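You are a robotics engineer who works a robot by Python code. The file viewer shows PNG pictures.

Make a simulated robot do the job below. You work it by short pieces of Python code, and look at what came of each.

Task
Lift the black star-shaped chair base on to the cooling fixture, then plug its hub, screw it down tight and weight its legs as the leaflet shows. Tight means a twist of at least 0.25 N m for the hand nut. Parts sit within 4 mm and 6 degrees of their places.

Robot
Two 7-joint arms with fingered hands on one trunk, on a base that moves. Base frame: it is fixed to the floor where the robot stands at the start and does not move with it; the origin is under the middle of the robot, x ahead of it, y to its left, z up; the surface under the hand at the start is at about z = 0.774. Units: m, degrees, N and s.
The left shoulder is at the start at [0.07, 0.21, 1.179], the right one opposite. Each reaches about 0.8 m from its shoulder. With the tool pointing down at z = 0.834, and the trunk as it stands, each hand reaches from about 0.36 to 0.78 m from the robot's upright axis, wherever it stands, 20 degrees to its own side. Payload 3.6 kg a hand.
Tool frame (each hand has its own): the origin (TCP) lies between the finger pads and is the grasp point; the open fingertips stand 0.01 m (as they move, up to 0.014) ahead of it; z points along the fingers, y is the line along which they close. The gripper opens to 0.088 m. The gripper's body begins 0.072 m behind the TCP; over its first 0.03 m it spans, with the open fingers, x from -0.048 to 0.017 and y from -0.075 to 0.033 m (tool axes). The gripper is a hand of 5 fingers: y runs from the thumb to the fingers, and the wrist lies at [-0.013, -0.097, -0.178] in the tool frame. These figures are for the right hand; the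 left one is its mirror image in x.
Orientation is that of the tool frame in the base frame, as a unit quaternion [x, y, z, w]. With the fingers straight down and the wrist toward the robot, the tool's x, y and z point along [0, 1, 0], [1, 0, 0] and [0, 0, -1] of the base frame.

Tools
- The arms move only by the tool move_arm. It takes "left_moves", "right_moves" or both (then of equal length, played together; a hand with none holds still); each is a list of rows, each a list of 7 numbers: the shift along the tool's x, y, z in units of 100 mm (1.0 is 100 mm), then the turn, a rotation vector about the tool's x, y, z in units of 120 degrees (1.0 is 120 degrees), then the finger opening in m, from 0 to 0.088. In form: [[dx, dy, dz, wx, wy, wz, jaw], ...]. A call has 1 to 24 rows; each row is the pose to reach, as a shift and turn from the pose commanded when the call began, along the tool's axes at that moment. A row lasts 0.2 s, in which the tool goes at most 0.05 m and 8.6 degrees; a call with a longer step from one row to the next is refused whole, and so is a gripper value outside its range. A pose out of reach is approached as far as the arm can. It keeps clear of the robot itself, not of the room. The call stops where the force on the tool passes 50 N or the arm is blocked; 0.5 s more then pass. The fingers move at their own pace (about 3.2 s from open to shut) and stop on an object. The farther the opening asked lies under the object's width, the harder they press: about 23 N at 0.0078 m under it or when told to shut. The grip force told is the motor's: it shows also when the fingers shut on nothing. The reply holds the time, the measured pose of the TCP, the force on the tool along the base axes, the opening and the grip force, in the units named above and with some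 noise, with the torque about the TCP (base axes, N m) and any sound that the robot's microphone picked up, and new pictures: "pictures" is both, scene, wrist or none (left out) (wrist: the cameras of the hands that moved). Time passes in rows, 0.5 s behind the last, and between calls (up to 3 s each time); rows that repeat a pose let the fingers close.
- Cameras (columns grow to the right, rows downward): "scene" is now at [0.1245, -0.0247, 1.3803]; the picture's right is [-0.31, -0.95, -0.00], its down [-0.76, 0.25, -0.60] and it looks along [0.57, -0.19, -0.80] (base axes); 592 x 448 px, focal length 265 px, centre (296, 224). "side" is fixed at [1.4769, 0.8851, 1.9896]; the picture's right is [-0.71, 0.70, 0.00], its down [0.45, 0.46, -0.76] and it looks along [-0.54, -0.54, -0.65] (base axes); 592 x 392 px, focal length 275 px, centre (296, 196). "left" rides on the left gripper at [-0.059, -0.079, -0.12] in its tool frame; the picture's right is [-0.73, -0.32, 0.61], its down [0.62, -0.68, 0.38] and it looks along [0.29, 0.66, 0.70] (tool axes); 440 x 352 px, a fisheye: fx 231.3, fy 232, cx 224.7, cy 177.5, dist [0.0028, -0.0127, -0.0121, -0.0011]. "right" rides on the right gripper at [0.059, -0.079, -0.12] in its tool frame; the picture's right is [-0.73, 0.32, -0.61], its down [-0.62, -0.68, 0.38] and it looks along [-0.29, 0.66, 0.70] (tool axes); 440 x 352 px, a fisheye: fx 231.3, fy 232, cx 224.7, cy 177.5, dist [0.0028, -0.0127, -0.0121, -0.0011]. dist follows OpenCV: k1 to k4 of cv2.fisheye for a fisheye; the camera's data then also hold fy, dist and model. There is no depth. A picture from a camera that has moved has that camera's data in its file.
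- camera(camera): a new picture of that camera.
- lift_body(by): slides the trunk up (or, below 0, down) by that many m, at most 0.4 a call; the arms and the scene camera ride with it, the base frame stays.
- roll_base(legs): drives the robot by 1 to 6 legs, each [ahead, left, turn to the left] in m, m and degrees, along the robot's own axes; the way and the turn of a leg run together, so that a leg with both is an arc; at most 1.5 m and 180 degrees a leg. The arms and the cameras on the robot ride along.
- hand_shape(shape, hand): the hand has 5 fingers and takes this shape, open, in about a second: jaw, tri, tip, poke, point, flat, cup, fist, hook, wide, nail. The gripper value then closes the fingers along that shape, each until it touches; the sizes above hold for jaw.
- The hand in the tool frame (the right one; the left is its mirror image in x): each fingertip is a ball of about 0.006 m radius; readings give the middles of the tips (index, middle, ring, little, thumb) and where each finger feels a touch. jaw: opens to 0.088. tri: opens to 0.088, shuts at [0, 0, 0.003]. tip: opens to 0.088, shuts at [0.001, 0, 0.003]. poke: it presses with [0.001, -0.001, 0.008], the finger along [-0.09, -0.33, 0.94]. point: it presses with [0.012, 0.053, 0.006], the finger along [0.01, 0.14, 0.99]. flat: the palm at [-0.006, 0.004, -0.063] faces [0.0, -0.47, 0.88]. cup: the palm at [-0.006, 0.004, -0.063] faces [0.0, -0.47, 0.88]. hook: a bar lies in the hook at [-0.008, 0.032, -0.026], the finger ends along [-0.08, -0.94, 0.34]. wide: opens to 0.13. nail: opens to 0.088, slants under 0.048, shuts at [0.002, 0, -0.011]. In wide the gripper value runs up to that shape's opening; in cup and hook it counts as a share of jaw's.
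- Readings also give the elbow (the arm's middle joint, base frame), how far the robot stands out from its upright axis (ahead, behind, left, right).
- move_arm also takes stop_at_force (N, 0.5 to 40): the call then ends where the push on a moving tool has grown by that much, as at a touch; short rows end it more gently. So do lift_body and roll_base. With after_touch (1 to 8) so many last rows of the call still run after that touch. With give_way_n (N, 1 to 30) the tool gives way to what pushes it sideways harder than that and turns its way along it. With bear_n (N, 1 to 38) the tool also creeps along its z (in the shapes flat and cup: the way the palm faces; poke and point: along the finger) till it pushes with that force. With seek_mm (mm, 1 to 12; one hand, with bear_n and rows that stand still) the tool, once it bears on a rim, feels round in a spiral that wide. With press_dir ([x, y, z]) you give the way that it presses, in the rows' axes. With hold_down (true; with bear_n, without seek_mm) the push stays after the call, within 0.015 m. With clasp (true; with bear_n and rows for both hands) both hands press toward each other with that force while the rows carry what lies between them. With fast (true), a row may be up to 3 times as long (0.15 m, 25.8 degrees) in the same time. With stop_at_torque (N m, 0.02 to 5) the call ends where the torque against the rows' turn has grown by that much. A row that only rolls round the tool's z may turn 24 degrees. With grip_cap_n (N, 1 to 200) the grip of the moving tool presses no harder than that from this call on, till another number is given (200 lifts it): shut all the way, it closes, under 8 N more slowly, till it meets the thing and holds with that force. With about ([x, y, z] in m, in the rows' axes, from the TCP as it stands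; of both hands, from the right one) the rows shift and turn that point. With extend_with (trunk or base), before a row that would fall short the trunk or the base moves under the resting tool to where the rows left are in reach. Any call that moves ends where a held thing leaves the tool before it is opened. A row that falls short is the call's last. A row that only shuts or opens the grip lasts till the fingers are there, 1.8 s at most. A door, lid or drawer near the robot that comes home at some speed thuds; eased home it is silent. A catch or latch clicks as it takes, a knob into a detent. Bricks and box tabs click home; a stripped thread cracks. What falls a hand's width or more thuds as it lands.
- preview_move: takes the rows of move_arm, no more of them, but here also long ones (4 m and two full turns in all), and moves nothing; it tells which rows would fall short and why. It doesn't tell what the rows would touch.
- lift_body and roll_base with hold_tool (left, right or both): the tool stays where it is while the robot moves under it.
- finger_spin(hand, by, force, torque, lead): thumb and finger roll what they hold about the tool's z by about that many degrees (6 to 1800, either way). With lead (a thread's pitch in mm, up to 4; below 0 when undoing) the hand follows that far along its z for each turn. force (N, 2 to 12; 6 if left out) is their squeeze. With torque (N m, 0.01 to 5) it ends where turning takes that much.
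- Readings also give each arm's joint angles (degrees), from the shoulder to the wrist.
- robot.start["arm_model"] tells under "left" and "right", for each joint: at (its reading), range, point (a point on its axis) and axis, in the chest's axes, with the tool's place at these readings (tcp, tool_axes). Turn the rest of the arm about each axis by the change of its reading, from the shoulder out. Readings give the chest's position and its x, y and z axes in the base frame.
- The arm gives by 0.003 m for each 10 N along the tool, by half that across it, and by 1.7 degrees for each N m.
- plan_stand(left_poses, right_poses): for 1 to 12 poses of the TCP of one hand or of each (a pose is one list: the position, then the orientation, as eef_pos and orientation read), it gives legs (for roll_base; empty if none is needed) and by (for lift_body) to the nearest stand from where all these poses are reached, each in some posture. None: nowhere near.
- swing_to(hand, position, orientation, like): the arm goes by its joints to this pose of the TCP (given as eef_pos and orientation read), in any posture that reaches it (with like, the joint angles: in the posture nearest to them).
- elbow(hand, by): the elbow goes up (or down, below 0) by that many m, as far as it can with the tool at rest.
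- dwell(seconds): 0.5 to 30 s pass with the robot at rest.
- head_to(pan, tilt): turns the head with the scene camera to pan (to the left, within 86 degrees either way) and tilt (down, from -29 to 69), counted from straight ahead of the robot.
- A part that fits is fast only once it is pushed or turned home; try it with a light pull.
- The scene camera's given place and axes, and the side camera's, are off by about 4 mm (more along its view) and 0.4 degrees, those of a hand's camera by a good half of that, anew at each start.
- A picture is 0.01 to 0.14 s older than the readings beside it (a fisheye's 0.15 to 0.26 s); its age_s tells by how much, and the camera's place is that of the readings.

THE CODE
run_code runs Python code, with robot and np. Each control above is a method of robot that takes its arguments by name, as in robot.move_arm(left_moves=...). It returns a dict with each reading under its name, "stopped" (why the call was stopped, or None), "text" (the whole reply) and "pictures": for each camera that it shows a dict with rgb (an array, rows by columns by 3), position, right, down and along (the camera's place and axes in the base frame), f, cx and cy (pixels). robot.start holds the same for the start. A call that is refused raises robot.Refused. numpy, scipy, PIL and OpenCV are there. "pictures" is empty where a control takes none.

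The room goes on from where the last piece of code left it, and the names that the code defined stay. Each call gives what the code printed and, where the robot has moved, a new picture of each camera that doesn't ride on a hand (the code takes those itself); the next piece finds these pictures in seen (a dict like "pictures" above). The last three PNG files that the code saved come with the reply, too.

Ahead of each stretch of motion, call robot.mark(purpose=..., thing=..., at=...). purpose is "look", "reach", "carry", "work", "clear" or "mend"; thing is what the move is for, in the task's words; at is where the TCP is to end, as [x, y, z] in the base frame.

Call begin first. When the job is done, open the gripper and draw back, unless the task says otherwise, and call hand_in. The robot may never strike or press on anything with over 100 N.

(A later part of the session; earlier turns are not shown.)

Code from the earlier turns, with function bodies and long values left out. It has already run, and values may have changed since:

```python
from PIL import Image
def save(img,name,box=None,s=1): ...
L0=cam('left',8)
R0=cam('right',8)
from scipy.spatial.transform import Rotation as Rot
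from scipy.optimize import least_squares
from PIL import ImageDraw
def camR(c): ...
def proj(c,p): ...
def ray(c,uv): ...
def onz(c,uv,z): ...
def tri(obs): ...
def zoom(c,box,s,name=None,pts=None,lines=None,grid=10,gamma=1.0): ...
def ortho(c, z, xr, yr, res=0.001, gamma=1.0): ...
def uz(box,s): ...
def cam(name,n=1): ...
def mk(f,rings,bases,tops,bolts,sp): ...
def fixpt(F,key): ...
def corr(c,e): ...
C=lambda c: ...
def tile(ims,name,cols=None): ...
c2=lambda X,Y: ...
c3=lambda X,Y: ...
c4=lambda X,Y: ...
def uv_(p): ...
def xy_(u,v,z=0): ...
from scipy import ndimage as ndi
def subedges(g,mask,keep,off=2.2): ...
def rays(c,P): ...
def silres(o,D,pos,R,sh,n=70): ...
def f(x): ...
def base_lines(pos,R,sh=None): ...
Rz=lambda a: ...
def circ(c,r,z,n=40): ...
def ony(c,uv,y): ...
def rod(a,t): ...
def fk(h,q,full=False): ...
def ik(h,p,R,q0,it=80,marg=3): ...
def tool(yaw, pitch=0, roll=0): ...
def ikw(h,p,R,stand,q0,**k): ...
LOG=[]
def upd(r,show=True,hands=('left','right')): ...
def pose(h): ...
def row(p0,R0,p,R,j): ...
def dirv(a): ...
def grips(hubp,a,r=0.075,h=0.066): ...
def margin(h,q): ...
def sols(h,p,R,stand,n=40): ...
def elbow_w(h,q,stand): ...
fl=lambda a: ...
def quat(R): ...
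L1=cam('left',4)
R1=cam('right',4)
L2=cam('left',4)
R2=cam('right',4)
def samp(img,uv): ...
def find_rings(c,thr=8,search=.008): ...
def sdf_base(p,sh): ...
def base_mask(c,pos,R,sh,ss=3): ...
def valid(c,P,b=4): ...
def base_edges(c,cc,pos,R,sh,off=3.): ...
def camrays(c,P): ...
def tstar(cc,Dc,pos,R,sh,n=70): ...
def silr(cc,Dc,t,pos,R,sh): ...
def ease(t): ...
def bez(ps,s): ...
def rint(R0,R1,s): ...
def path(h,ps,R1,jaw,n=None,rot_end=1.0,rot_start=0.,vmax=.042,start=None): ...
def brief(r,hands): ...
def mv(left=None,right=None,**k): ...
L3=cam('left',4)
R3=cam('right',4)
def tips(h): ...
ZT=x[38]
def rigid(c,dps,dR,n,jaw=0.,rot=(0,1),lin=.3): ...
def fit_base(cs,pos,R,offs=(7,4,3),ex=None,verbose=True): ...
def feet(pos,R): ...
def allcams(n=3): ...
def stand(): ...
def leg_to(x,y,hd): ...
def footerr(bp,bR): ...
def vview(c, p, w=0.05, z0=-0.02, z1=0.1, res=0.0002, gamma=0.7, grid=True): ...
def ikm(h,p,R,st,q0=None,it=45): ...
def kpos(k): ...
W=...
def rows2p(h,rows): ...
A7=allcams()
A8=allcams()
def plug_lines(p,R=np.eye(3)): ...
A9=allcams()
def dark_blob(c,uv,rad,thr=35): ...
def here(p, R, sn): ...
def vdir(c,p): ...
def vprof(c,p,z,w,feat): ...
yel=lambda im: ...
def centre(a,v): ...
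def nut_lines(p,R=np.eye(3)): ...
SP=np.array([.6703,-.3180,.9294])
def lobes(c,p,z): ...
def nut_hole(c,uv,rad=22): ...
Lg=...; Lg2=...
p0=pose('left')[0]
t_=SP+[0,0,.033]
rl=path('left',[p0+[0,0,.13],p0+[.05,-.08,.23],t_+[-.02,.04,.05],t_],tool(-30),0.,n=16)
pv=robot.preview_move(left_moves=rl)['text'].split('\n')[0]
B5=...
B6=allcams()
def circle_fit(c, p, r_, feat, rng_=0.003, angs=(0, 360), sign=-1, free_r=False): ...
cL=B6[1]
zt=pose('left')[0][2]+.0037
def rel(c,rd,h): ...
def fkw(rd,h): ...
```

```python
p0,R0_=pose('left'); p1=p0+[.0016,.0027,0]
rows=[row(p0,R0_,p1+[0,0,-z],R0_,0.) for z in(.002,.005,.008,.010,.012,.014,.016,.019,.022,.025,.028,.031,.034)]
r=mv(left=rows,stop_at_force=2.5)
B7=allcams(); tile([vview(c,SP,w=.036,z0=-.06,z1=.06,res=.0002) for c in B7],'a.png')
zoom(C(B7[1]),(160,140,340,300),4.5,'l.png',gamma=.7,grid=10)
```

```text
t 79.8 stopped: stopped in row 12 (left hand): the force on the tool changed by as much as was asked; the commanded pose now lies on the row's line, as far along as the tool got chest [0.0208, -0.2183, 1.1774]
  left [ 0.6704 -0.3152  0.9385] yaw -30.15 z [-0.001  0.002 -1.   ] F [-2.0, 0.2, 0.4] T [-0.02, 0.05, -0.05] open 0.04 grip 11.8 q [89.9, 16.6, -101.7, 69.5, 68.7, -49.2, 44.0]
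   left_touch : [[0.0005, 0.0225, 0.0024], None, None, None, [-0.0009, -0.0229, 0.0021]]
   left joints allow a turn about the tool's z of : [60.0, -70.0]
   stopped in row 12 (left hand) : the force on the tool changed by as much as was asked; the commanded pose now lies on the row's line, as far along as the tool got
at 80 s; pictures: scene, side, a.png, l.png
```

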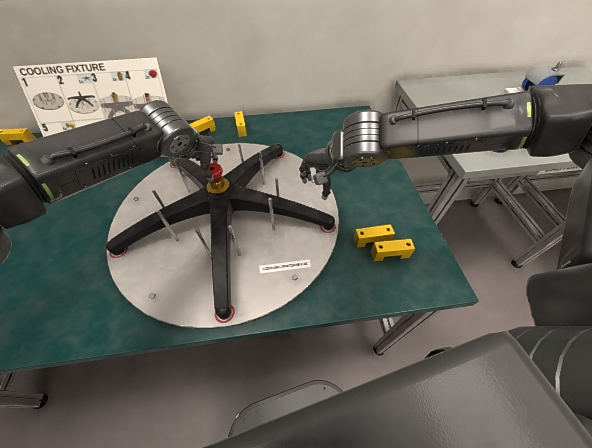

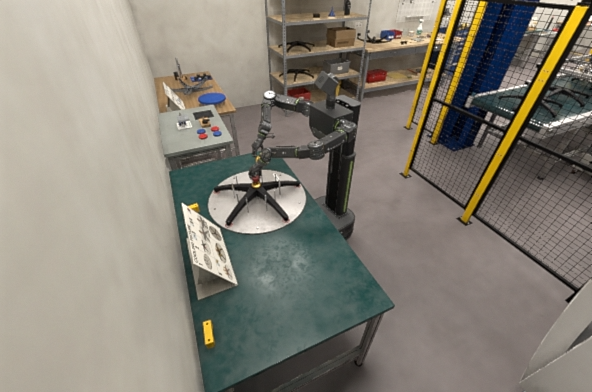

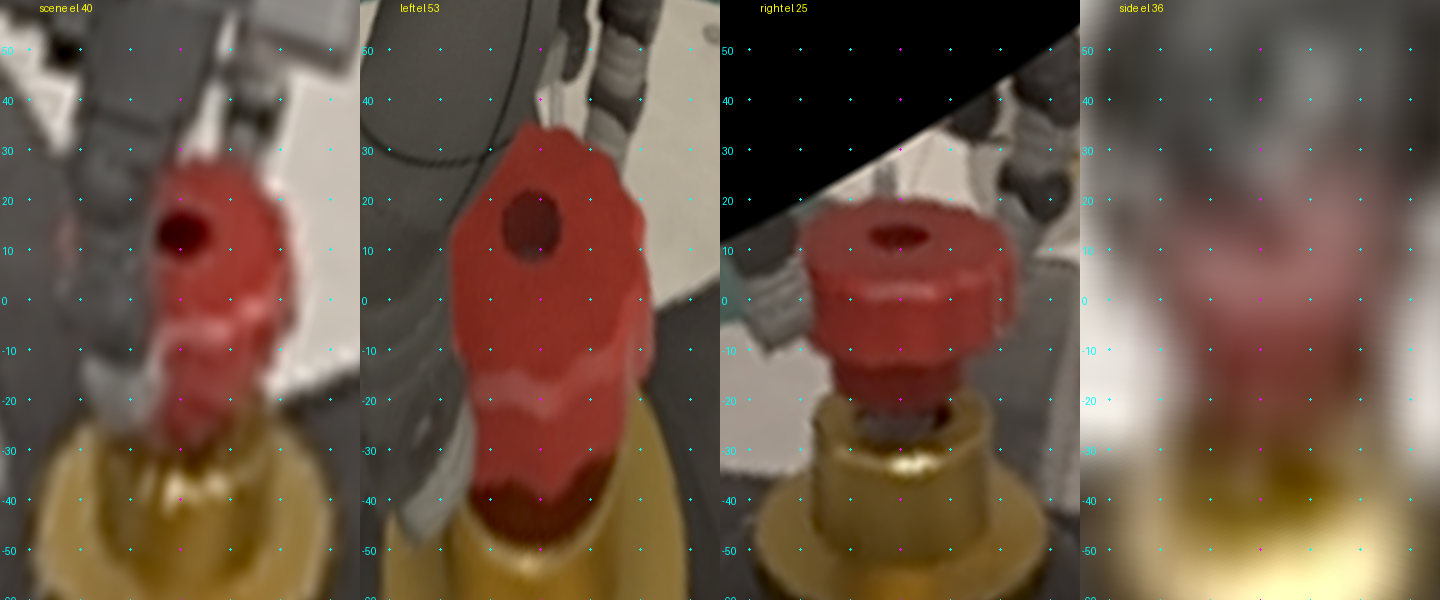

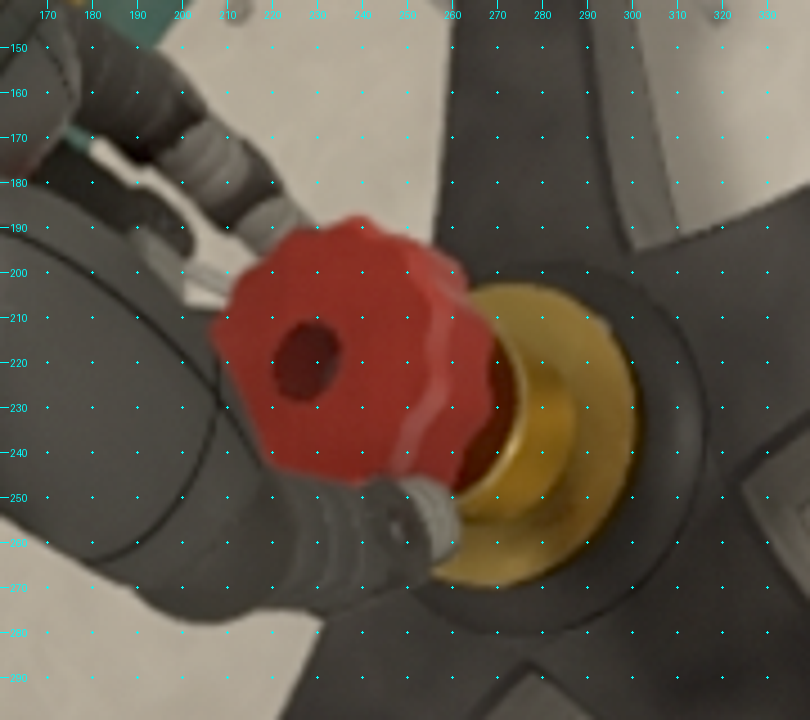

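```python
robot.mark(purpose='work',thing='hand nut',at=fl(SP+[0,0,0]))
p0,R0_=pose('left')
r=mv(left=[row(p0,R0_,p0+[-.0006,-.0004,0],R0_,0.)]*4,bear_n=3)
B8=allcams(); tile([vview(c,SP,w=.036,z0=-.06,z1=.04,res=.0002) for c in (B7[2],B8[2],B7[1],B8[1])],'a.png')
```

```text
t 80.7 stopped: None chest [0.0207, -0.219, 1.1787]
  left [ 0.6705 -0.3153  0.9381] yaw -30.10 z [ 0.  0. -1.] F [-2.0, 1.1, 3.6] T [0.02, 0.0, 0.01] open 0.04 grip 11.7 q [89.7, 16.5, -101.7, 69.3, 68.6, -49.2, 44.0]
   left_mean force : [-1.8, 0.53, 2.23]
   left_touch : [[0.0, 0.0238, 0.0029], None, None, None, [-0.0007, -0.0235, 0.0023]]
   right_mean force : [-0.12, 0.15, 0.06]
   left joints allow a turn about the tool's z of : [60.0, -70.0]
at 81 s; pictures: scene, side, a.png
```

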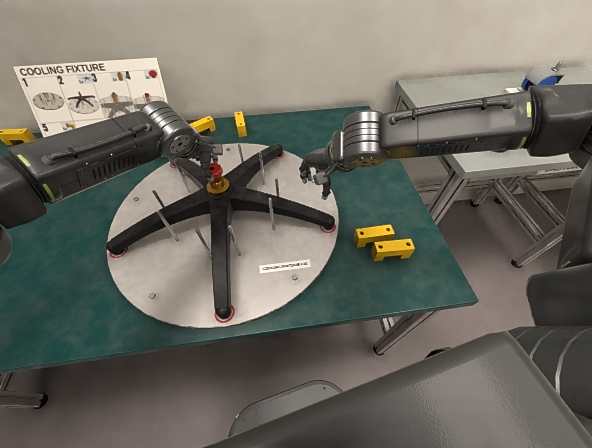

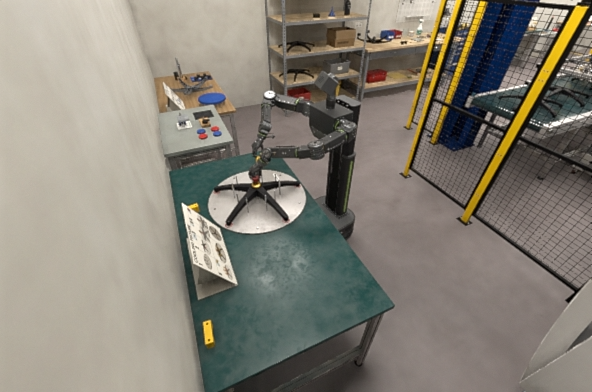

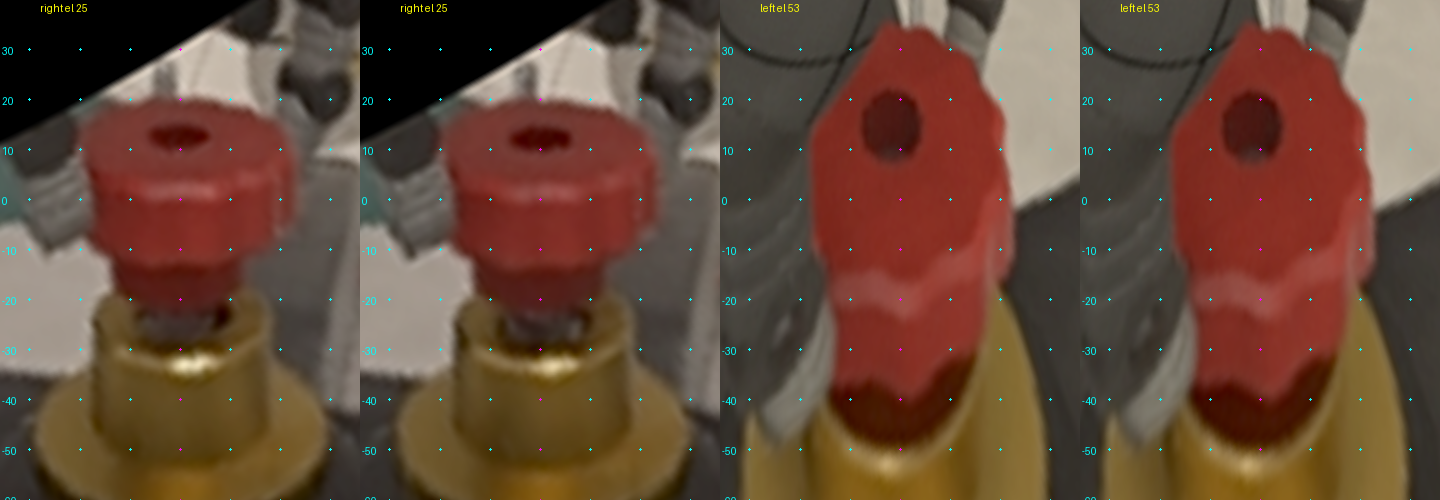

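```python
r=upd(robot.finger_spin(hand='left',by=360,force=6,torque=0.4,lead=1.75))
B9=allcams(); tile([vview(c,SP,w=.036,z0=-.06,z1=.04,res=.0002) for c in (B8[2],B9[2],B8[1],B9[1])],'a.png')
```

```text
clock: 105.1
left_eef_pos: [0.6699, -0.3167, 0.9342]
left_orientation: [0.866, 0.499, 0.001, 0.0]
left_contact_force: [-0.2, 0.1, 0.2]
left_wrist_torque: [-0.01, 0.0, 0.01]
left_opening: 0.0511
left_grip_force: 0.1
left_shape: tip
left_fingertips: [[-0.0023, 0.0306, 0.0037], [0.0069, -0.0017, -0.0433], [0.0209, -0.0052, -0.05], [0.0305, -0.0056, -0.056], [0.0004, -0.0312, 0.0021]]
left_joint angles: [89.5, 16.5, -101.8, 69.3, 68.3, -49.0, 44.2]
left_elbow: [0.4309, -0.0165, 1.1686]
right_eef_pos: [0.4913, -0.5024, 0.9491]
right_orientation: [0.674, 0.739, 0.0, 0.002]
right_contact_force: [-0.3, 0.9, -0.2]
right_wrist_torque: [0.02, -0.03, 0.0]
right_opening: 0.0516
right_grip_force: 0.0
right_shape: tri
right_fingertips: [[0.0078, 0.0325, 0.004], [-0.0062, 0.0319, 0.0039], [-0.021, -0.0061, -0.0459], [-0.0313, -0.0072, -0.052], [-0.0002, -0.0328, 0.0023]]
right_joint angles: [106.2, 57.9, -119.1, 118.6, 56.7, -48.9, 60.4]
right_elbow: [0.1861, -0.7103, 1.2154]
trunk travel left (down, up): [-0.713, 0.227]
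robot x, y, heading: [0.0177, -0.2191, -10.0]
stands out: [0.703, 0.267, 0.342, 0.531]
chest position: [0.0215, -0.2183, 1.1775]
chest axes: [[0.9849, -0.1728, -0.0033], [0.1728, 0.985, 0.0009], [0.0031, -0.0014, 1.0]]
head pan, tilt: [-18.1, 52.9]
fingers rolled: 357.0
strokes: 12
at 105 s; pictures: scene, side, a.png
```

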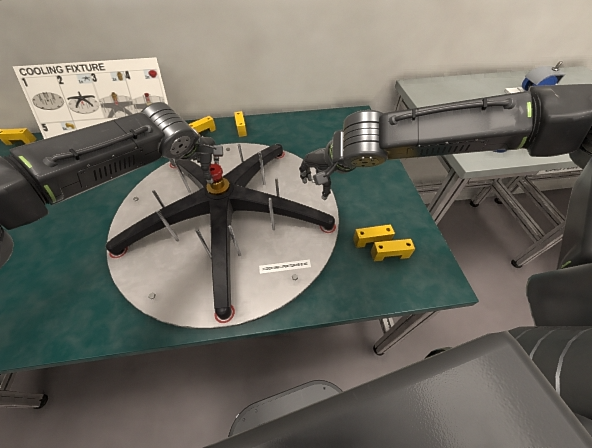

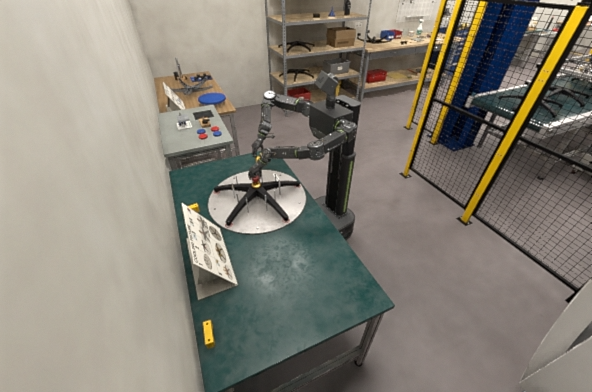

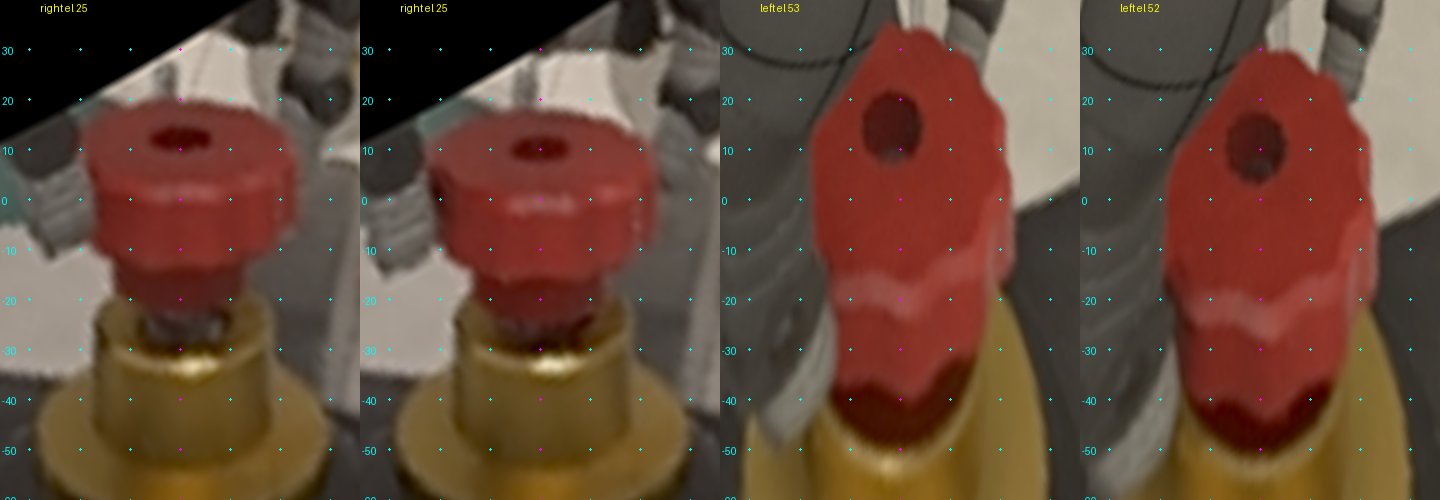

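```python
r=upd(robot.finger_spin(hand='left',by=1200,force=6,torque=0.4,lead=1.75),False); brief(r,['left'])
B10=allcams(); tile([vview(c,SP,w=.036,z0=-.06,z1=.04,res=.0002) for c in (B9[2],B10[2],B9[1],B10[1])],'a.png')
```

```text
t 196.2 stopped: None chest [0.0216, -0.2183, 1.1771]
  left [ 0.6587 -0.3182  0.9292] yaw -69.85 z [ 0.005 -0.007 -1.   ] F [0.4, -0.6, -0.9] T [0.02, 0.0, 0.0] open 0.0759 grip 0.1 q [74.5, 15.6, -72.8, 57.4, 85.1, -57.6, -24.9]
   left_mean force : [-2.0, -0.08, -0.14]
   right_mean force : [-0.02, 0.01, 0.02]
   fingers rolled : 1071.0
   strokes : 31
at 196 s; pictures: scene, side, a.png
```

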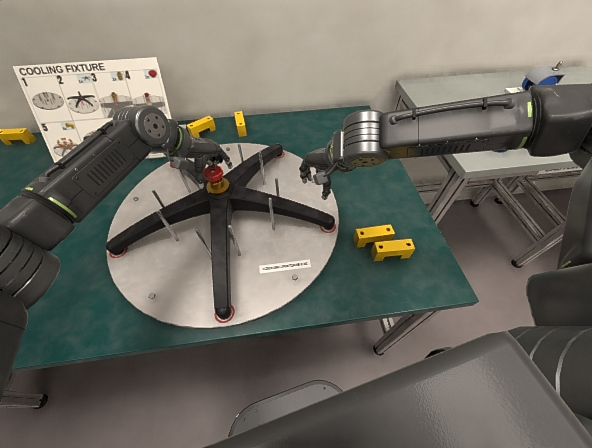

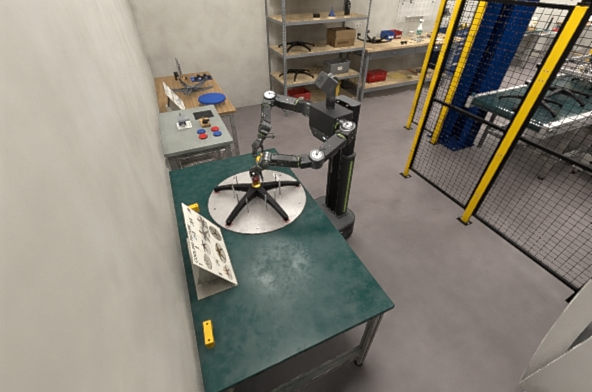

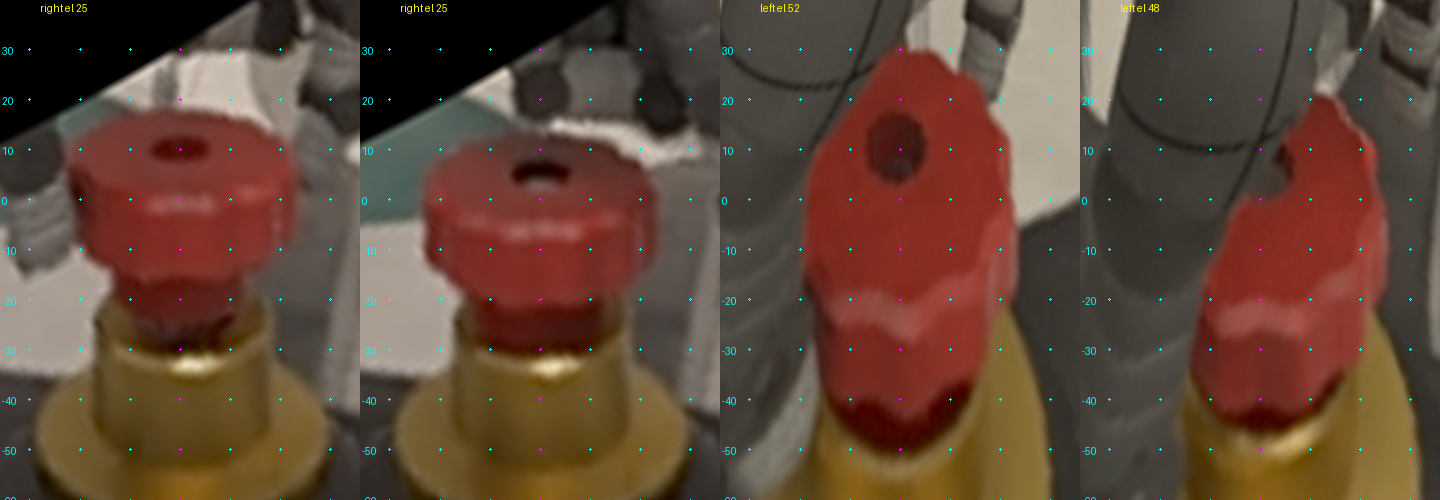

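```python
print(r['text'])
zoom(C(B10[1]),(0,0,440,352),3,'l.png',gamma=.7,grid=0,pts=tips('left'))
zoom(C(B10[2]),(40,0,240,160),6,'r.png',gamma=.7,grid=0,pts=tips('left'))
```

```text
clock: 196.2
left_eef_pos: [0.6587, -0.3182, 0.9292]
left_orientation: [0.985, 0.175, 0.002, 0.004]
left_contact_force: [0.4, -0.6, -0.9]
left_mean force: [-2.0, -0.08, -0.14]
left_wrist_torque: [0.02, 0.0, 0.0]
left_opening: 0.0759
left_grip_force: 0.1
left_shape: tip
left_fingertips: [[-0.0003, 0.045, 0.0029], [0.007, -0.0033, -0.0399], [0.0214, -0.0056, -0.0477], [0.0316, -0.0068, -0.0523], [-0.0003, -0.0453, 0.0023]]
left_joint angles: [74.5, 15.6, -72.8, 57.4, 85.1, -57.6, -24.9]
left_elbow: [0.4244, -0.0172, 1.1022]
right_eef_pos: [0.4913, -0.5024, 0.9491]
right_orientation: [0.674, 0.739, 0.0, 0.002]
right_contact_force: [-0.3, -1.2, -1.2]
right_mean force: [-0.02, 0.01, 0.02]
right_wrist_torque: [0.03, 0.0, 0.0]
right_opening: 0.0516
right_grip_force: 0.1
right_shape: tri
right_fingertips: [[0.0078, 0.0325, 0.004], [-0.0062, 0.0319, 0.0039], [-0.021, -0.0061, -0.0459], [-0.0313, -0.0072, -0.052], [-0.0002, -0.0328, 0.0023]]
right_joint angles: [106.2, 57.9, -119.1, 118.6, 56.8, -48.9, 60.3]
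right_elbow: [0.1861, -0.7103, 1.2154]
trunk travel left (down, up): [-0.714, 0.226]
robot x, y, heading: [0.0177, -0.2191, -10.0]
stands out: [0.704, 0.267, 0.341, 0.531]
chest position: [0.0216, -0.2183, 1.1771]
chest axes: [[0.985, -0.1728, -0.0033], [0.1728, 0.985, 0.0008], [0.0032, -0.0014, 1.0]]
head pan, tilt: [-18.1, 52.9]
fingers rolled: 1071.0
strokes: 31
at 196 s; pictures: l.png, r.png
```

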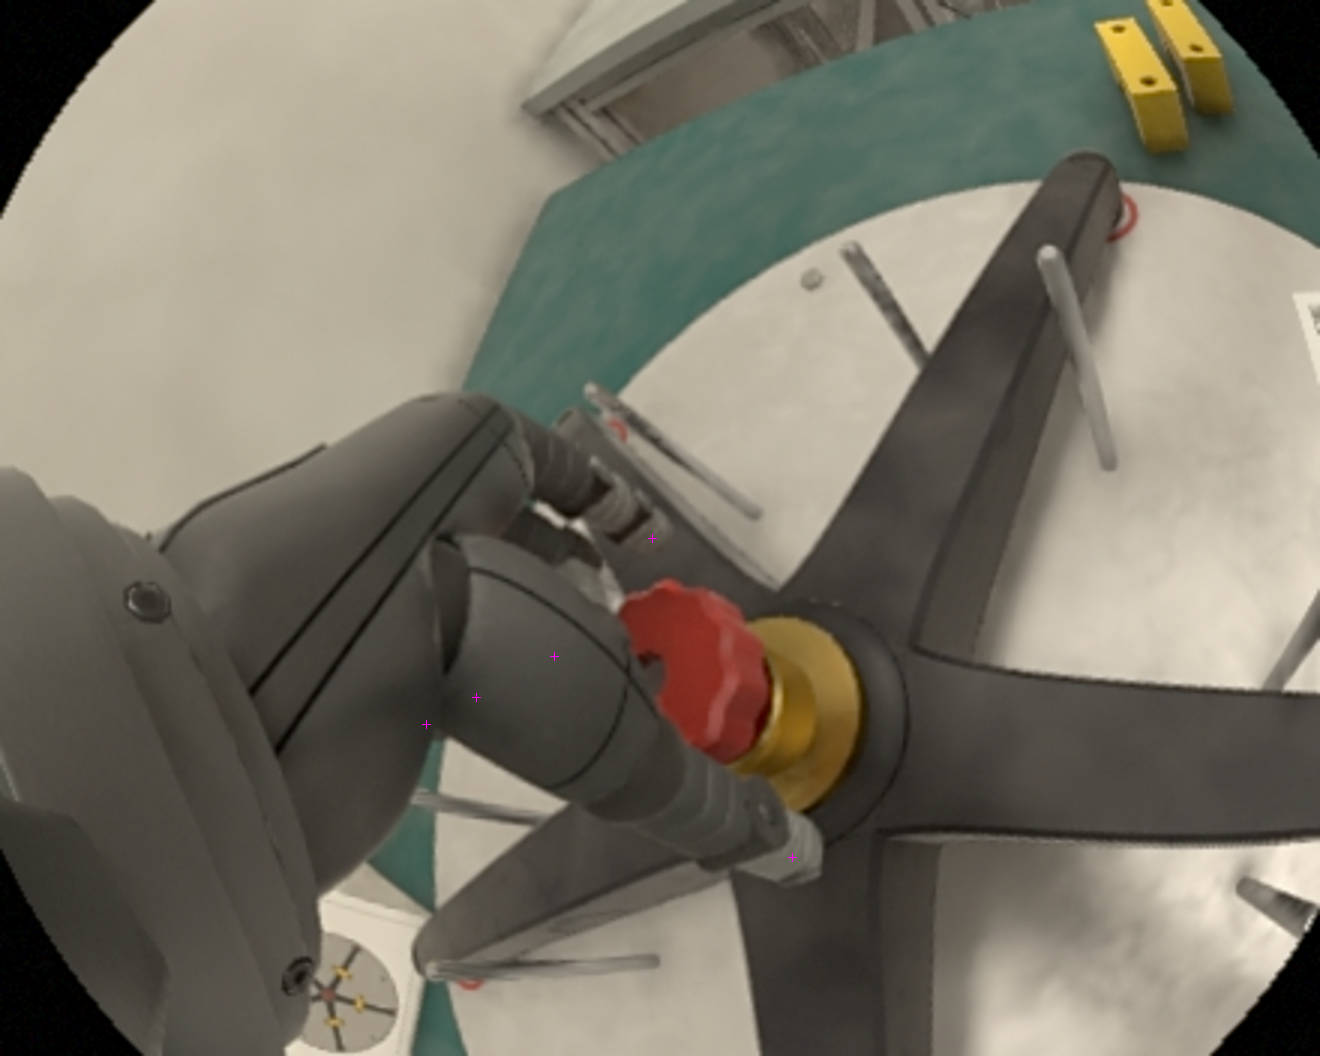

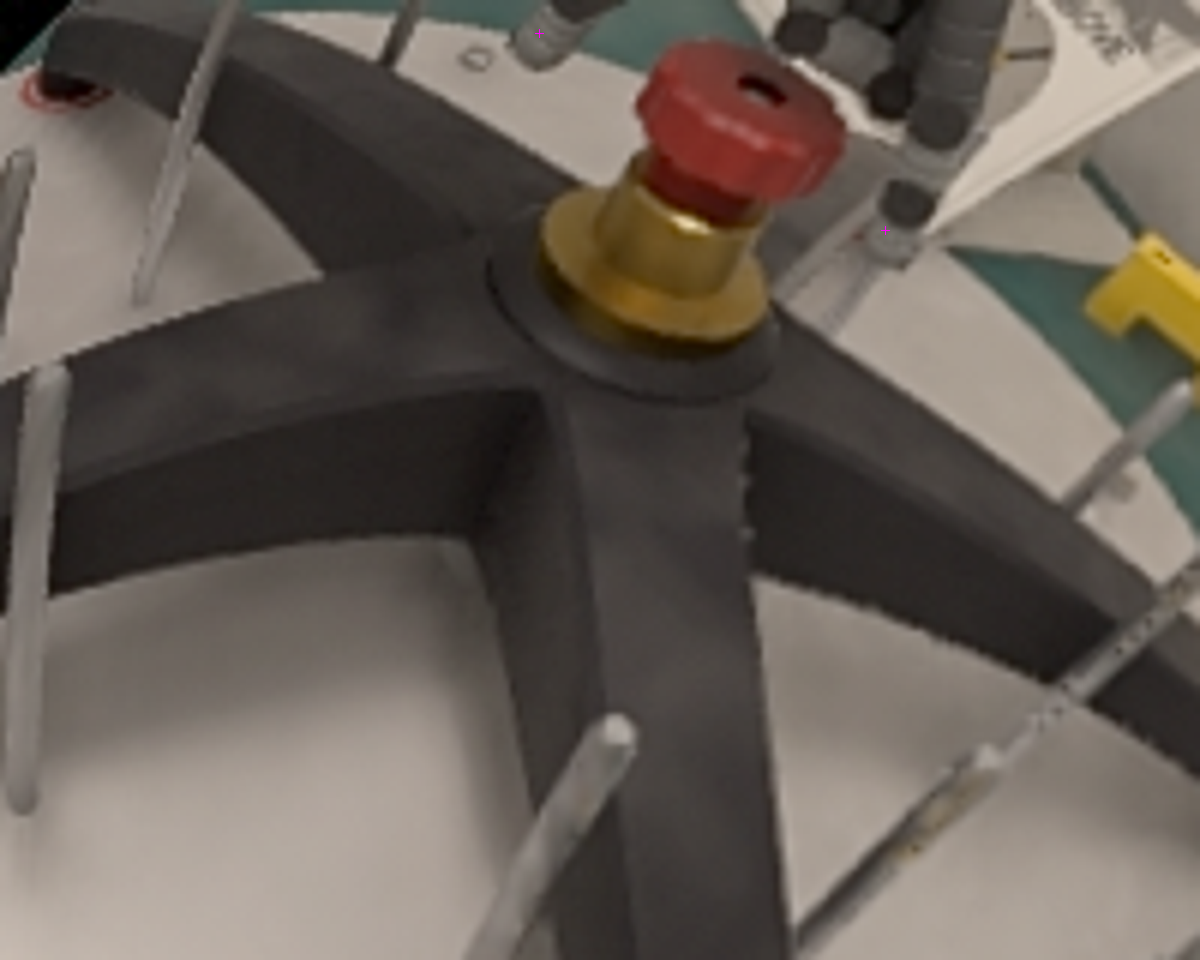

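```python
gT=SP+[0,0,.0015]
robot.mark(purpose='reach',thing='hand nut',at=fl(gT))
p0=pose('left')[0]
r=mv(left=path('left',[p0+[.003,0,.025],gT+[0,0,.035]],tool(-20),.076,n=9))
r=upd(robot.hand_shape(shape='jaw',hand='left'),False)
Lq=cam('left',3); hq=circle_fit(Lq,SP+[0,0,.005],.006,lambda im:im[...,0]-im[...,1],sign=1); print(hq)
r=mv(left=path('left',[gT],tool(-20),.062,n=5))
Lq2=cam('left',3); hq=circle_fit(Lq2,SP+[0,0,.005],.006,lambda im:im[...,0]-im[...,1],sign=1); print(hq,lobes(Lq,SP,.932))
B11=allcams()
tile([zoom(C(B11[1]),(160,140,340,300),4,gamma=.7,grid=0),zoom(C(B11[2]),(100,0,220,106),6,gamma=.7,grid=0)],'a.png')
```

```text
t 198.5 stopped: None chest [0.0215, -0.2184, 1.1774]
  left [ 0.6721 -0.3189  0.9637] yaw -20.04 z [-0.002 -0.001 -1.   ] F [0.1, 0.6, 0.1] T [0.01, 0.0, 0.03] open 0.0735 grip 0.2 q [80.4, 15.0, -80.3, 70.0, 52.0, -67.1, 48.5]
   left joints allow a turn about the tool's z of : [70.0, -60.0]
(array([ 0.6719, -0.3162,  0.9344]), np.float64(0.006000524874950249), np.int64(90), np.float64(0.08504694286791577))
t 201.0 stopped: None chest [0.0215, -0.2184, 1.1774]
  left [ 0.6693 -0.3171  0.9313] yaw -20.04 z [-0.002 -0.001 -1.   ] F [0.3, -0.7, 0.0] T [0.02, -0.01, 0.0] open 0.0626 grip 0.1 q [77.2, 15.2, -81.2, 69.9, 49.2, -64.6, 49.7]
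   left joints allow a turn about the tool's z of : [70.0, -60.0]
(array([ 0.6706, -0.3173,  0.9344]), np.float64(0.00600104422125476), np.int64(90), np.float64(0.18143426277764715)) (12, np.float64(-13.412345432858215), np.float64(1.9822674098762383))
at 201 s; pictures: scene, side, a.png
```

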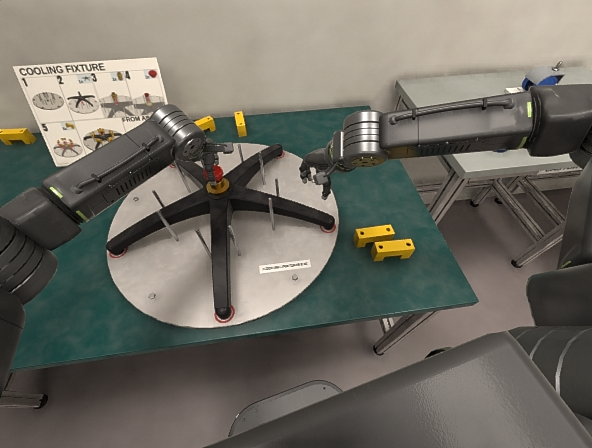

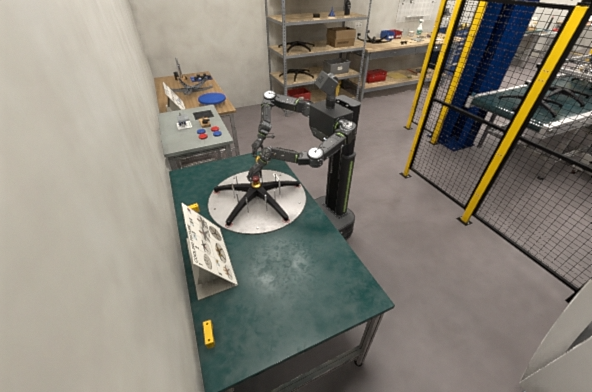

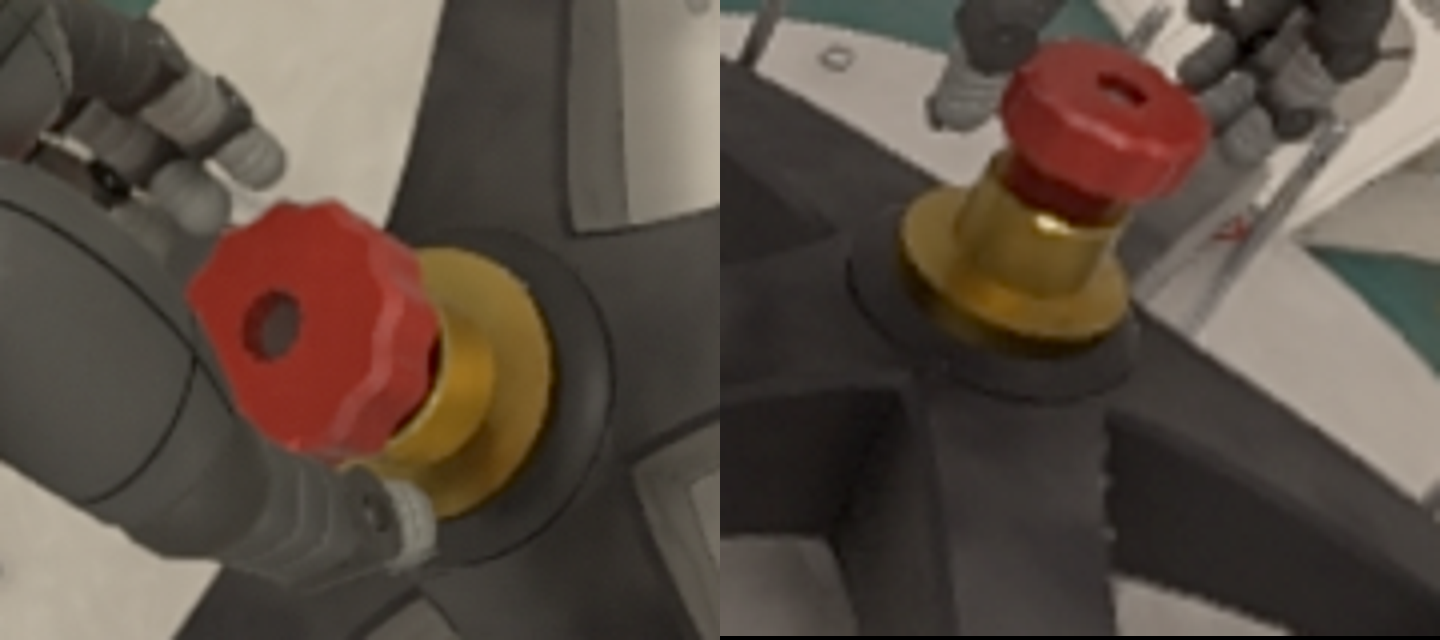

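```python
p0,R0_=pose('left')
r=mv(left=[row(p0,R0_,p0+[.001,0,-.0005],R0_,0.)]*6,grip_cap_n=200)
robot.mark(purpose='work',thing='hand nut',at=fl(gT))
La=cam('left',3); Ra=cam('right',3)
if r['left_grip_force']>15:
    r=mv(left=[[0,0,0,0,0,a_/120,0.] for a_ in np.arange(3,55,3.).tolist()],stop_at_torque=0.4)
    print(r['left_fingertips'])
Lb=cam('left',3); Rb=cam('right',3)
tile([Image.fromarray(ortho(C(c),.9344,(SP[0]-.035,SP[0]+.035),(SP[1]-.035,SP[1]+.035),.00016,.7)) for c in(Lq2,La,Lb)]+[vview(c,SP,w=.036,z0=-.045,z1=.025,res=.00016) for c in(B11[2],Ra,Rb)],'a.png',3)
```

```text
t 202.8 stopped: None chest [0.021, -0.218, 1.1774]
  left [ 0.6708 -0.3154  0.9311] yaw -20.20 z [-0.002 -0.001 -1.   ] F [-2.0, 1.1, 0.7] T [0.0, -0.03, -0.06] open 0.0346 grip 23.3 q [77.1, 15.1, -81.2, 69.5, 49.3, -64.3, 49.3]
   left_mean force : [-0.54, 0.11, -0.06]
   left_touch : [[-0.0043, 0.023, 0.0034], [0.0076, 0.0212, 0.0034], None, None, [0.0003, -0.023, 0.0032]]
   right_mean force : [0.0, 0.16, 0.02]
   left joints allow a turn about the tool's z of : [70.0, -60.0]
t 207.6 stopped: stopped in row 14 (left hand): the torque grew by the amount asked; the commanded pose is now the measured one chest [0.021, -0.2183, 1.1788]
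  left [ 0.6709 -0.3162  0.9312] yaw -54.72 z [ 0.004  0.001 -1.   ] F [-1.5, 2.2, 0.4] T [0.0, -0.03, 0.4] open 0.0329 grip 23.1 q [75.7, 16.6, -76.2, 61.4, 74.6, -54.6, -2.4]
   left_touch : [[-0.0058, 0.0227, 0.0026], [0.0069, 0.0204, 0.003], None, None, [0.0004, -0.0236, 0.0022]]
   left joints allow a turn about the tool's z of : [30.0, -100.0]
   stopped in row 14 (left hand) : the torque grew by the amount asked; the commanded pose is now the measured one
[[-0.0062, 0.0256, 0.0034], [0.0088, 0.0241, 0.0027], [0.0232, 0.0178, -0.0004], [0.0362, 0.0197, -0.0102], [0.001, -0.0276, 0.0018]]
at 208 s; pictures: scene, side, a.png
```

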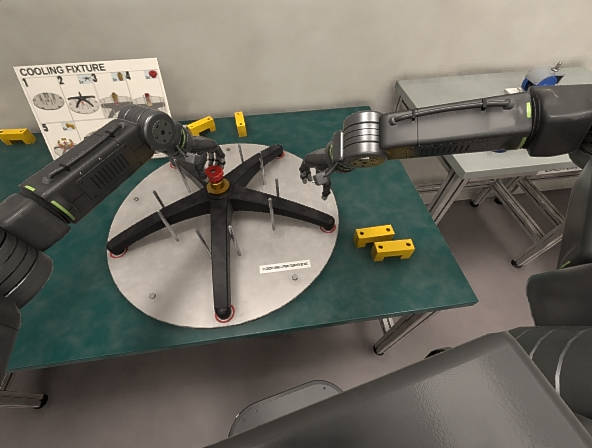

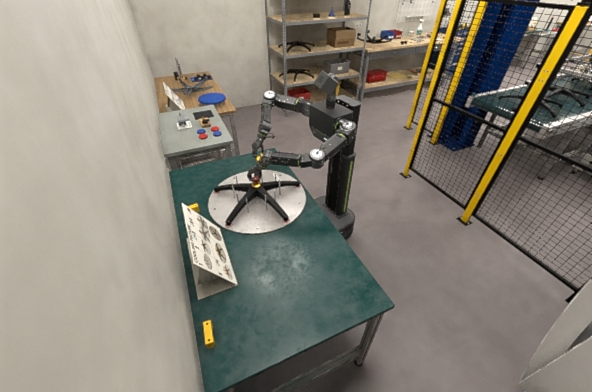

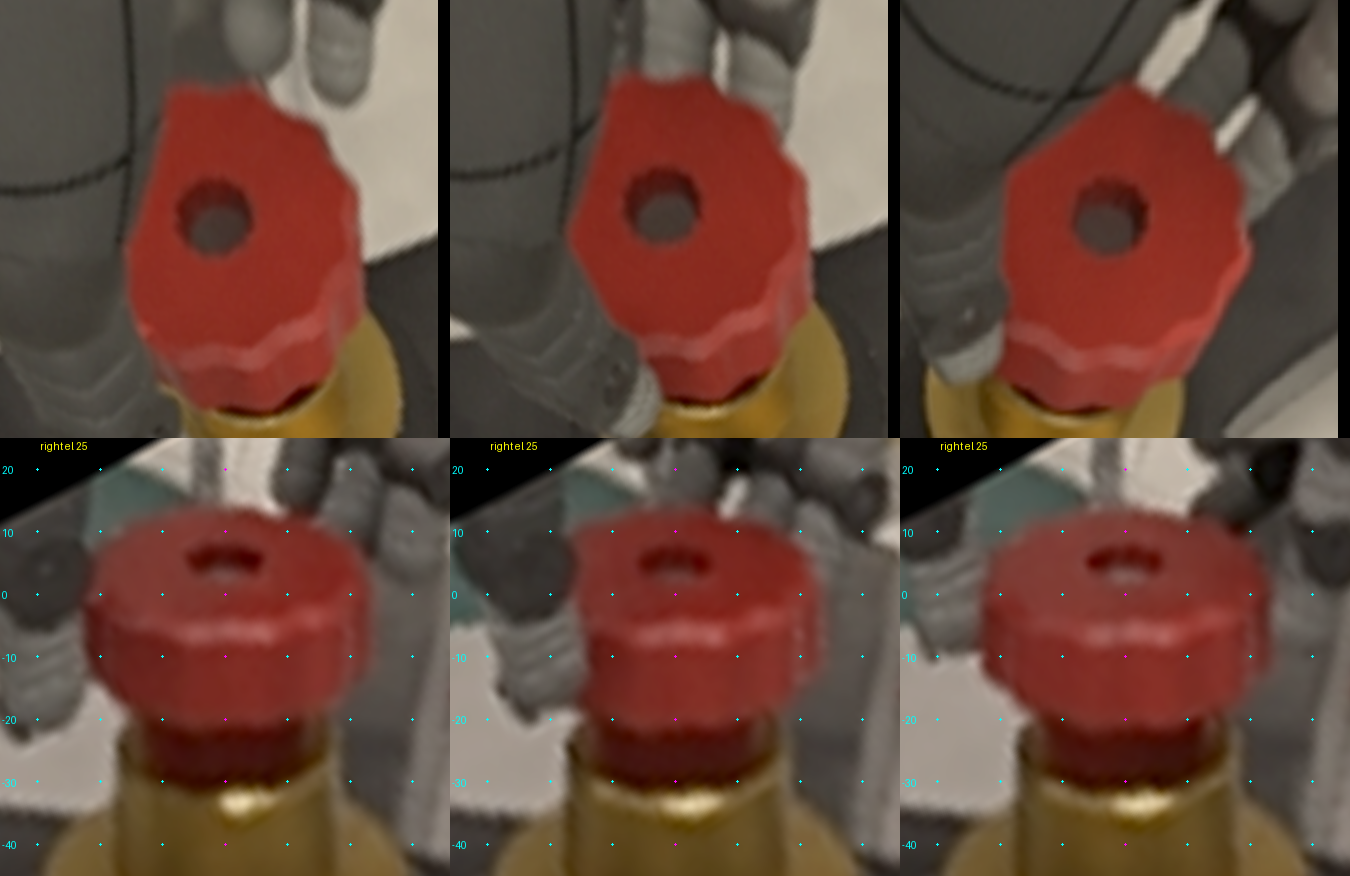

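```python
# weight frame: origin middle of the top face, x along the length, z up
WS=np.array([.097,.030,.047,.048,.020,.0045])
def w_samples(ws,step=.003):
    L,Wd,H,NW,NH,hr=ws; prof=np.array([(-L/2,0),(L/2,0),(L/2,-H),(NW/2,-H),(NW/2,-H+NH),(-NW/2,-H+NH),(-NW/2,-H),(-L/2,-H)])
    ns=[32,15,8,6,16,6,8,15]; Pp=[];T=[]
    for i in range(8):
        a,b=prof[i],prof[(i+1)%8]
        for y in(-Wd/2,Wd/2):
            A=np.array([a[0],y,a[1]]);B=np.array([b[0],y,b[1]]); t=(np.arange(ns[i])+1)/(ns[i]+1)
            Pp.append(A+t[:,None]*(B-A)); T.append(np.tile((B-A)/np.linalg.norm(B-A),(len(t),1)))
        t=(np.arange(9)+1)/10; Pp.append(np.c_[0*t+a[0],(t-.5)*Wd,0*t+a[1]]); T.append(np.tile([0,1.,0],(9,1)))
    t=np.linspace(0,2*np.pi,16,endpoint=False)
    for sx in(-.036,.036): Pp.append(np.c_[sx+hr*np.cos(t),hr*np.sin(t),0*t]); T.append(np.c_[-np.sin(t),np.cos(t),0*t])
    return np.concatenate(Pp),np.concatenate(T)
def w_vis(ws,Pp,o):
    L,Wd,H,NW,NH,hr=ws; e=1e-4
    boxes=[((-L/2,-Wd/2,-H+NH),(L/2,Wd/2,0)),((-L/2,-Wd/2,-H),(-NW/2,Wd/2,0)),((NW/2,-Wd/2,-H),(L/2,Wd/2,0))]
    D=o-Pp+1e-12; vis=np.ones(len(Pp),bool)
    for lo,hi in boxes:
        t1=(np.array(lo)+e-Pp)/D; t2=(np.array(hi)-e-Pp)/D; tn=np.minimum(t1,t2).max(1); tf=np.maximum(t1,t2).min(1); vis&=~((tn<tf)&(tf>0))
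    return vis
def isyel(v): return (v[...,0]>45)&(v[...,2]<.5*v[...,0])&(v[...,1]>.55*v[...,0])&(v[...,1]<1.0*v[...,0])
def w_edges(c,cc,pos,R,ws,off):
    Pp,T=w_samples(ws); idx=np.where(w_vis(ws,Pp,(cc['position']-pos)@R))[0]
    w=Pp[idx]@R.T+pos; uv=proj(cc,w); tt=proj(cc,w+T[idx]@R.T*1e-4)-uv; tt/=np.linalg.norm(tt,axis=1,keepdims=True); n=np.c_[-tt[:,1],tt[:,0]]
    k=valid(c,uv,3)&((w-cc['position'])@cc['along']>0); idx,uv,n=idx[k],uv[k],n[k]
    if len(idx)==0: return idx,uv,n
    ts=np.arange(-off-2,off+2.01,.2); im=c['rgb'].astype(float); Q=uv[:,None]+ts[None,:,None]*n[:,None]
    V=np.stack([samp(im[...,j],Q) for j in range(3)],-1); Vs=ndi.gaussian_filter1d(V,3,axis=1); Gm=np.linalg.norm(np.gradient(Vs,axis=1),axis=2)*5
    Y=isyel(V); ok=np.zeros_like(Y); ok[:,10:-10]=Y[:,:-20]|Y[:,20:]
    pk=np.zeros_like(ok); pk[:,1:-1]=(Gm[:,1:-1]>Gm[:,:-2])&(Gm[:,1:-1]>=Gm[:,2:])
    sc=np.where(ok&pk&(Gm>6),np.sqrt(Gm)*np.exp(-.5*(ts/off)**2),0); i=sc.argmax(1); k=sc.max(1)>0
    return idx[k],(uv+ts[i][:,None]*n)[k],n[k]
def fit_w(cs,pos,R,offs=(6,4,2.5,2),dof='full',shape=False,ccs=None,verbose=True,prior=None):
    global WS
    ccs=ccs or [C(c) for c in cs]; ws=WS.copy()
    for off in offs:
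        ED=[w_edges(c,cc,pos,R,ws,off) for c,cc in zip(cs,ccs)]
        def unp(y):
            y6=np.zeros(6)
            if dof=='full': y6[:]=y[:6]
            elif dof=='flat': y6[[0,1,5]]=y[:3]
            elif dof=='xyzyaw': y6[[0,1,2,5]]=y[:4]
            elif dof=='xyz': y6[:3]=y[:3]
            return pos+y6[:3]/1000,Rot.from_rotvec(y6[3:],degrees=True).as_matrix()@R,(ws+y[-6:]/1000 if shape else ws)
        P0=w_samples(ws)[0]
        def f(y):
            p,Q,w_=unp(y); Pp=w_samples(w_)[0] if shape else P0
            return np.concatenate([((proj(cc,Pp[i]@Q.T+p)-uv)*n).sum(1)/.35 for cc,(i,uv,n) in zip(ccs,ED)]+[y*.02])
        r=least_squares(f,np.zeros({'full':6,'flat':3,'xyzyaw':4,'xyz':3}[dof]+6*shape),loss='cauchy',f_scale=max(1.2,(off-2)*2.5)); pos,R,ws=unp(r.x)
    if verbose: print('weight',pos,'zyx',Rot.from_matrix(R).as_euler('ZYX',degrees=True).round(2),'n',[len(e[0]) for e in ED],'med',np.median(np.abs(r.fun)).round(2),'sd',np.sqrt(np.diag(np.linalg.pinv(r.jac.T@r.jac))).round(2),ws if shape else '')
    if shape: WS=ws
    return pos,R
def w_pts(c,pos,R):
    Pp,_=w_samples(WS); return Pp[w_vis(WS,Pp,(c['position']-pos)@R)]@R.T+pos
def wshow(c,pos,R,size=600,cc=None,lines=None,pad=1.25):
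    cc=cc or C(c); w=w_pts(cc,pos,R); uv=proj(cc,w); m=(uv.min(0)+uv.max(0))/2; h=int((uv.max(0)-uv.min(0)).max()/2*pad)+6
    x0,y0=int(m[0])-h,int(m[1])-h; s_=size/(2*h); im=zoom(cc,(x0,y0,x0+2*h,y0+2*h),s_,grid=0,gamma=.8,lines=lines); d_=ImageDraw.Draw(im)
    for u,v in uv: X,Y=(u-x0+.5)*s_,(v-y0+.5)*s_; d_.ellipse([X-1,Y-1,X+1,Y+1],fill=(0,0,255))
    return im
ZW=ZT+.047
cs=[A7[2],A8[2],A9[2],A8[0],A8[1]]
p_,R_=fit_w(cs,np.r_[W[4][:2],ZW],Rz(-14),dof='xyzyaw',offs=(5,3))
p_,R_=fit_w(cs,p_,R_,dof='xyzyaw',shape=True,offs=(3,2.5,2))
WP={4:(p_,R_)}
WP[3]=fit_w(cs,np.r_[W[3][:2],ZW],Rz(-76.8),dof='xyzyaw',offs=(5,3))
WP[3]=fit_w(cs,*WP[3],dof='xyzyaw',shape=True,offs=(3,2.5,2))
tile([wshow(c,*WP[k],size=450) for k in(3,4) for c in cs[1:4]],'a.png',3)
```

```text
weight [ 1.0595 -0.5099  0.8058] zyx [-14.42   0.     0.  ] n [211, 212, 213, 212, 213] med 0.98 sd [0.09 0.03 0.09 0.05] 
weight [ 1.0593 -0.5097  0.8057] zyx [-14.41   0.     0.  ] n [146, 207, 214, 212, 212] med 0.58 sd [0.12 0.04 0.11 0.06 0.23 0.07 0.23 0.67 0.37 0.1 ] [0.0964 0.0303 0.0452 0.0493 0.0193 0.0054]
weight [ 1.1088 -0.3703  0.8054] zyx [-77.31   0.     0.  ] n [219, 216, 166, 219, 218] med 0.76 sd [0.1  0.06 0.08 0.09] 
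weight [ 1.1092 -0.37    0.8053] zyx [-77.19   0.     0.  ] n [181, 215, 165, 219, 216] med 0.58 sd [0.13 0.07 0.11 0.11 0.14 0.15 0.16 0.3  0.18 0.15] [0.0958 0.0308 0.0458 0.0476 0.0195 0.0049]
at 208 s; pictures: a.png
```

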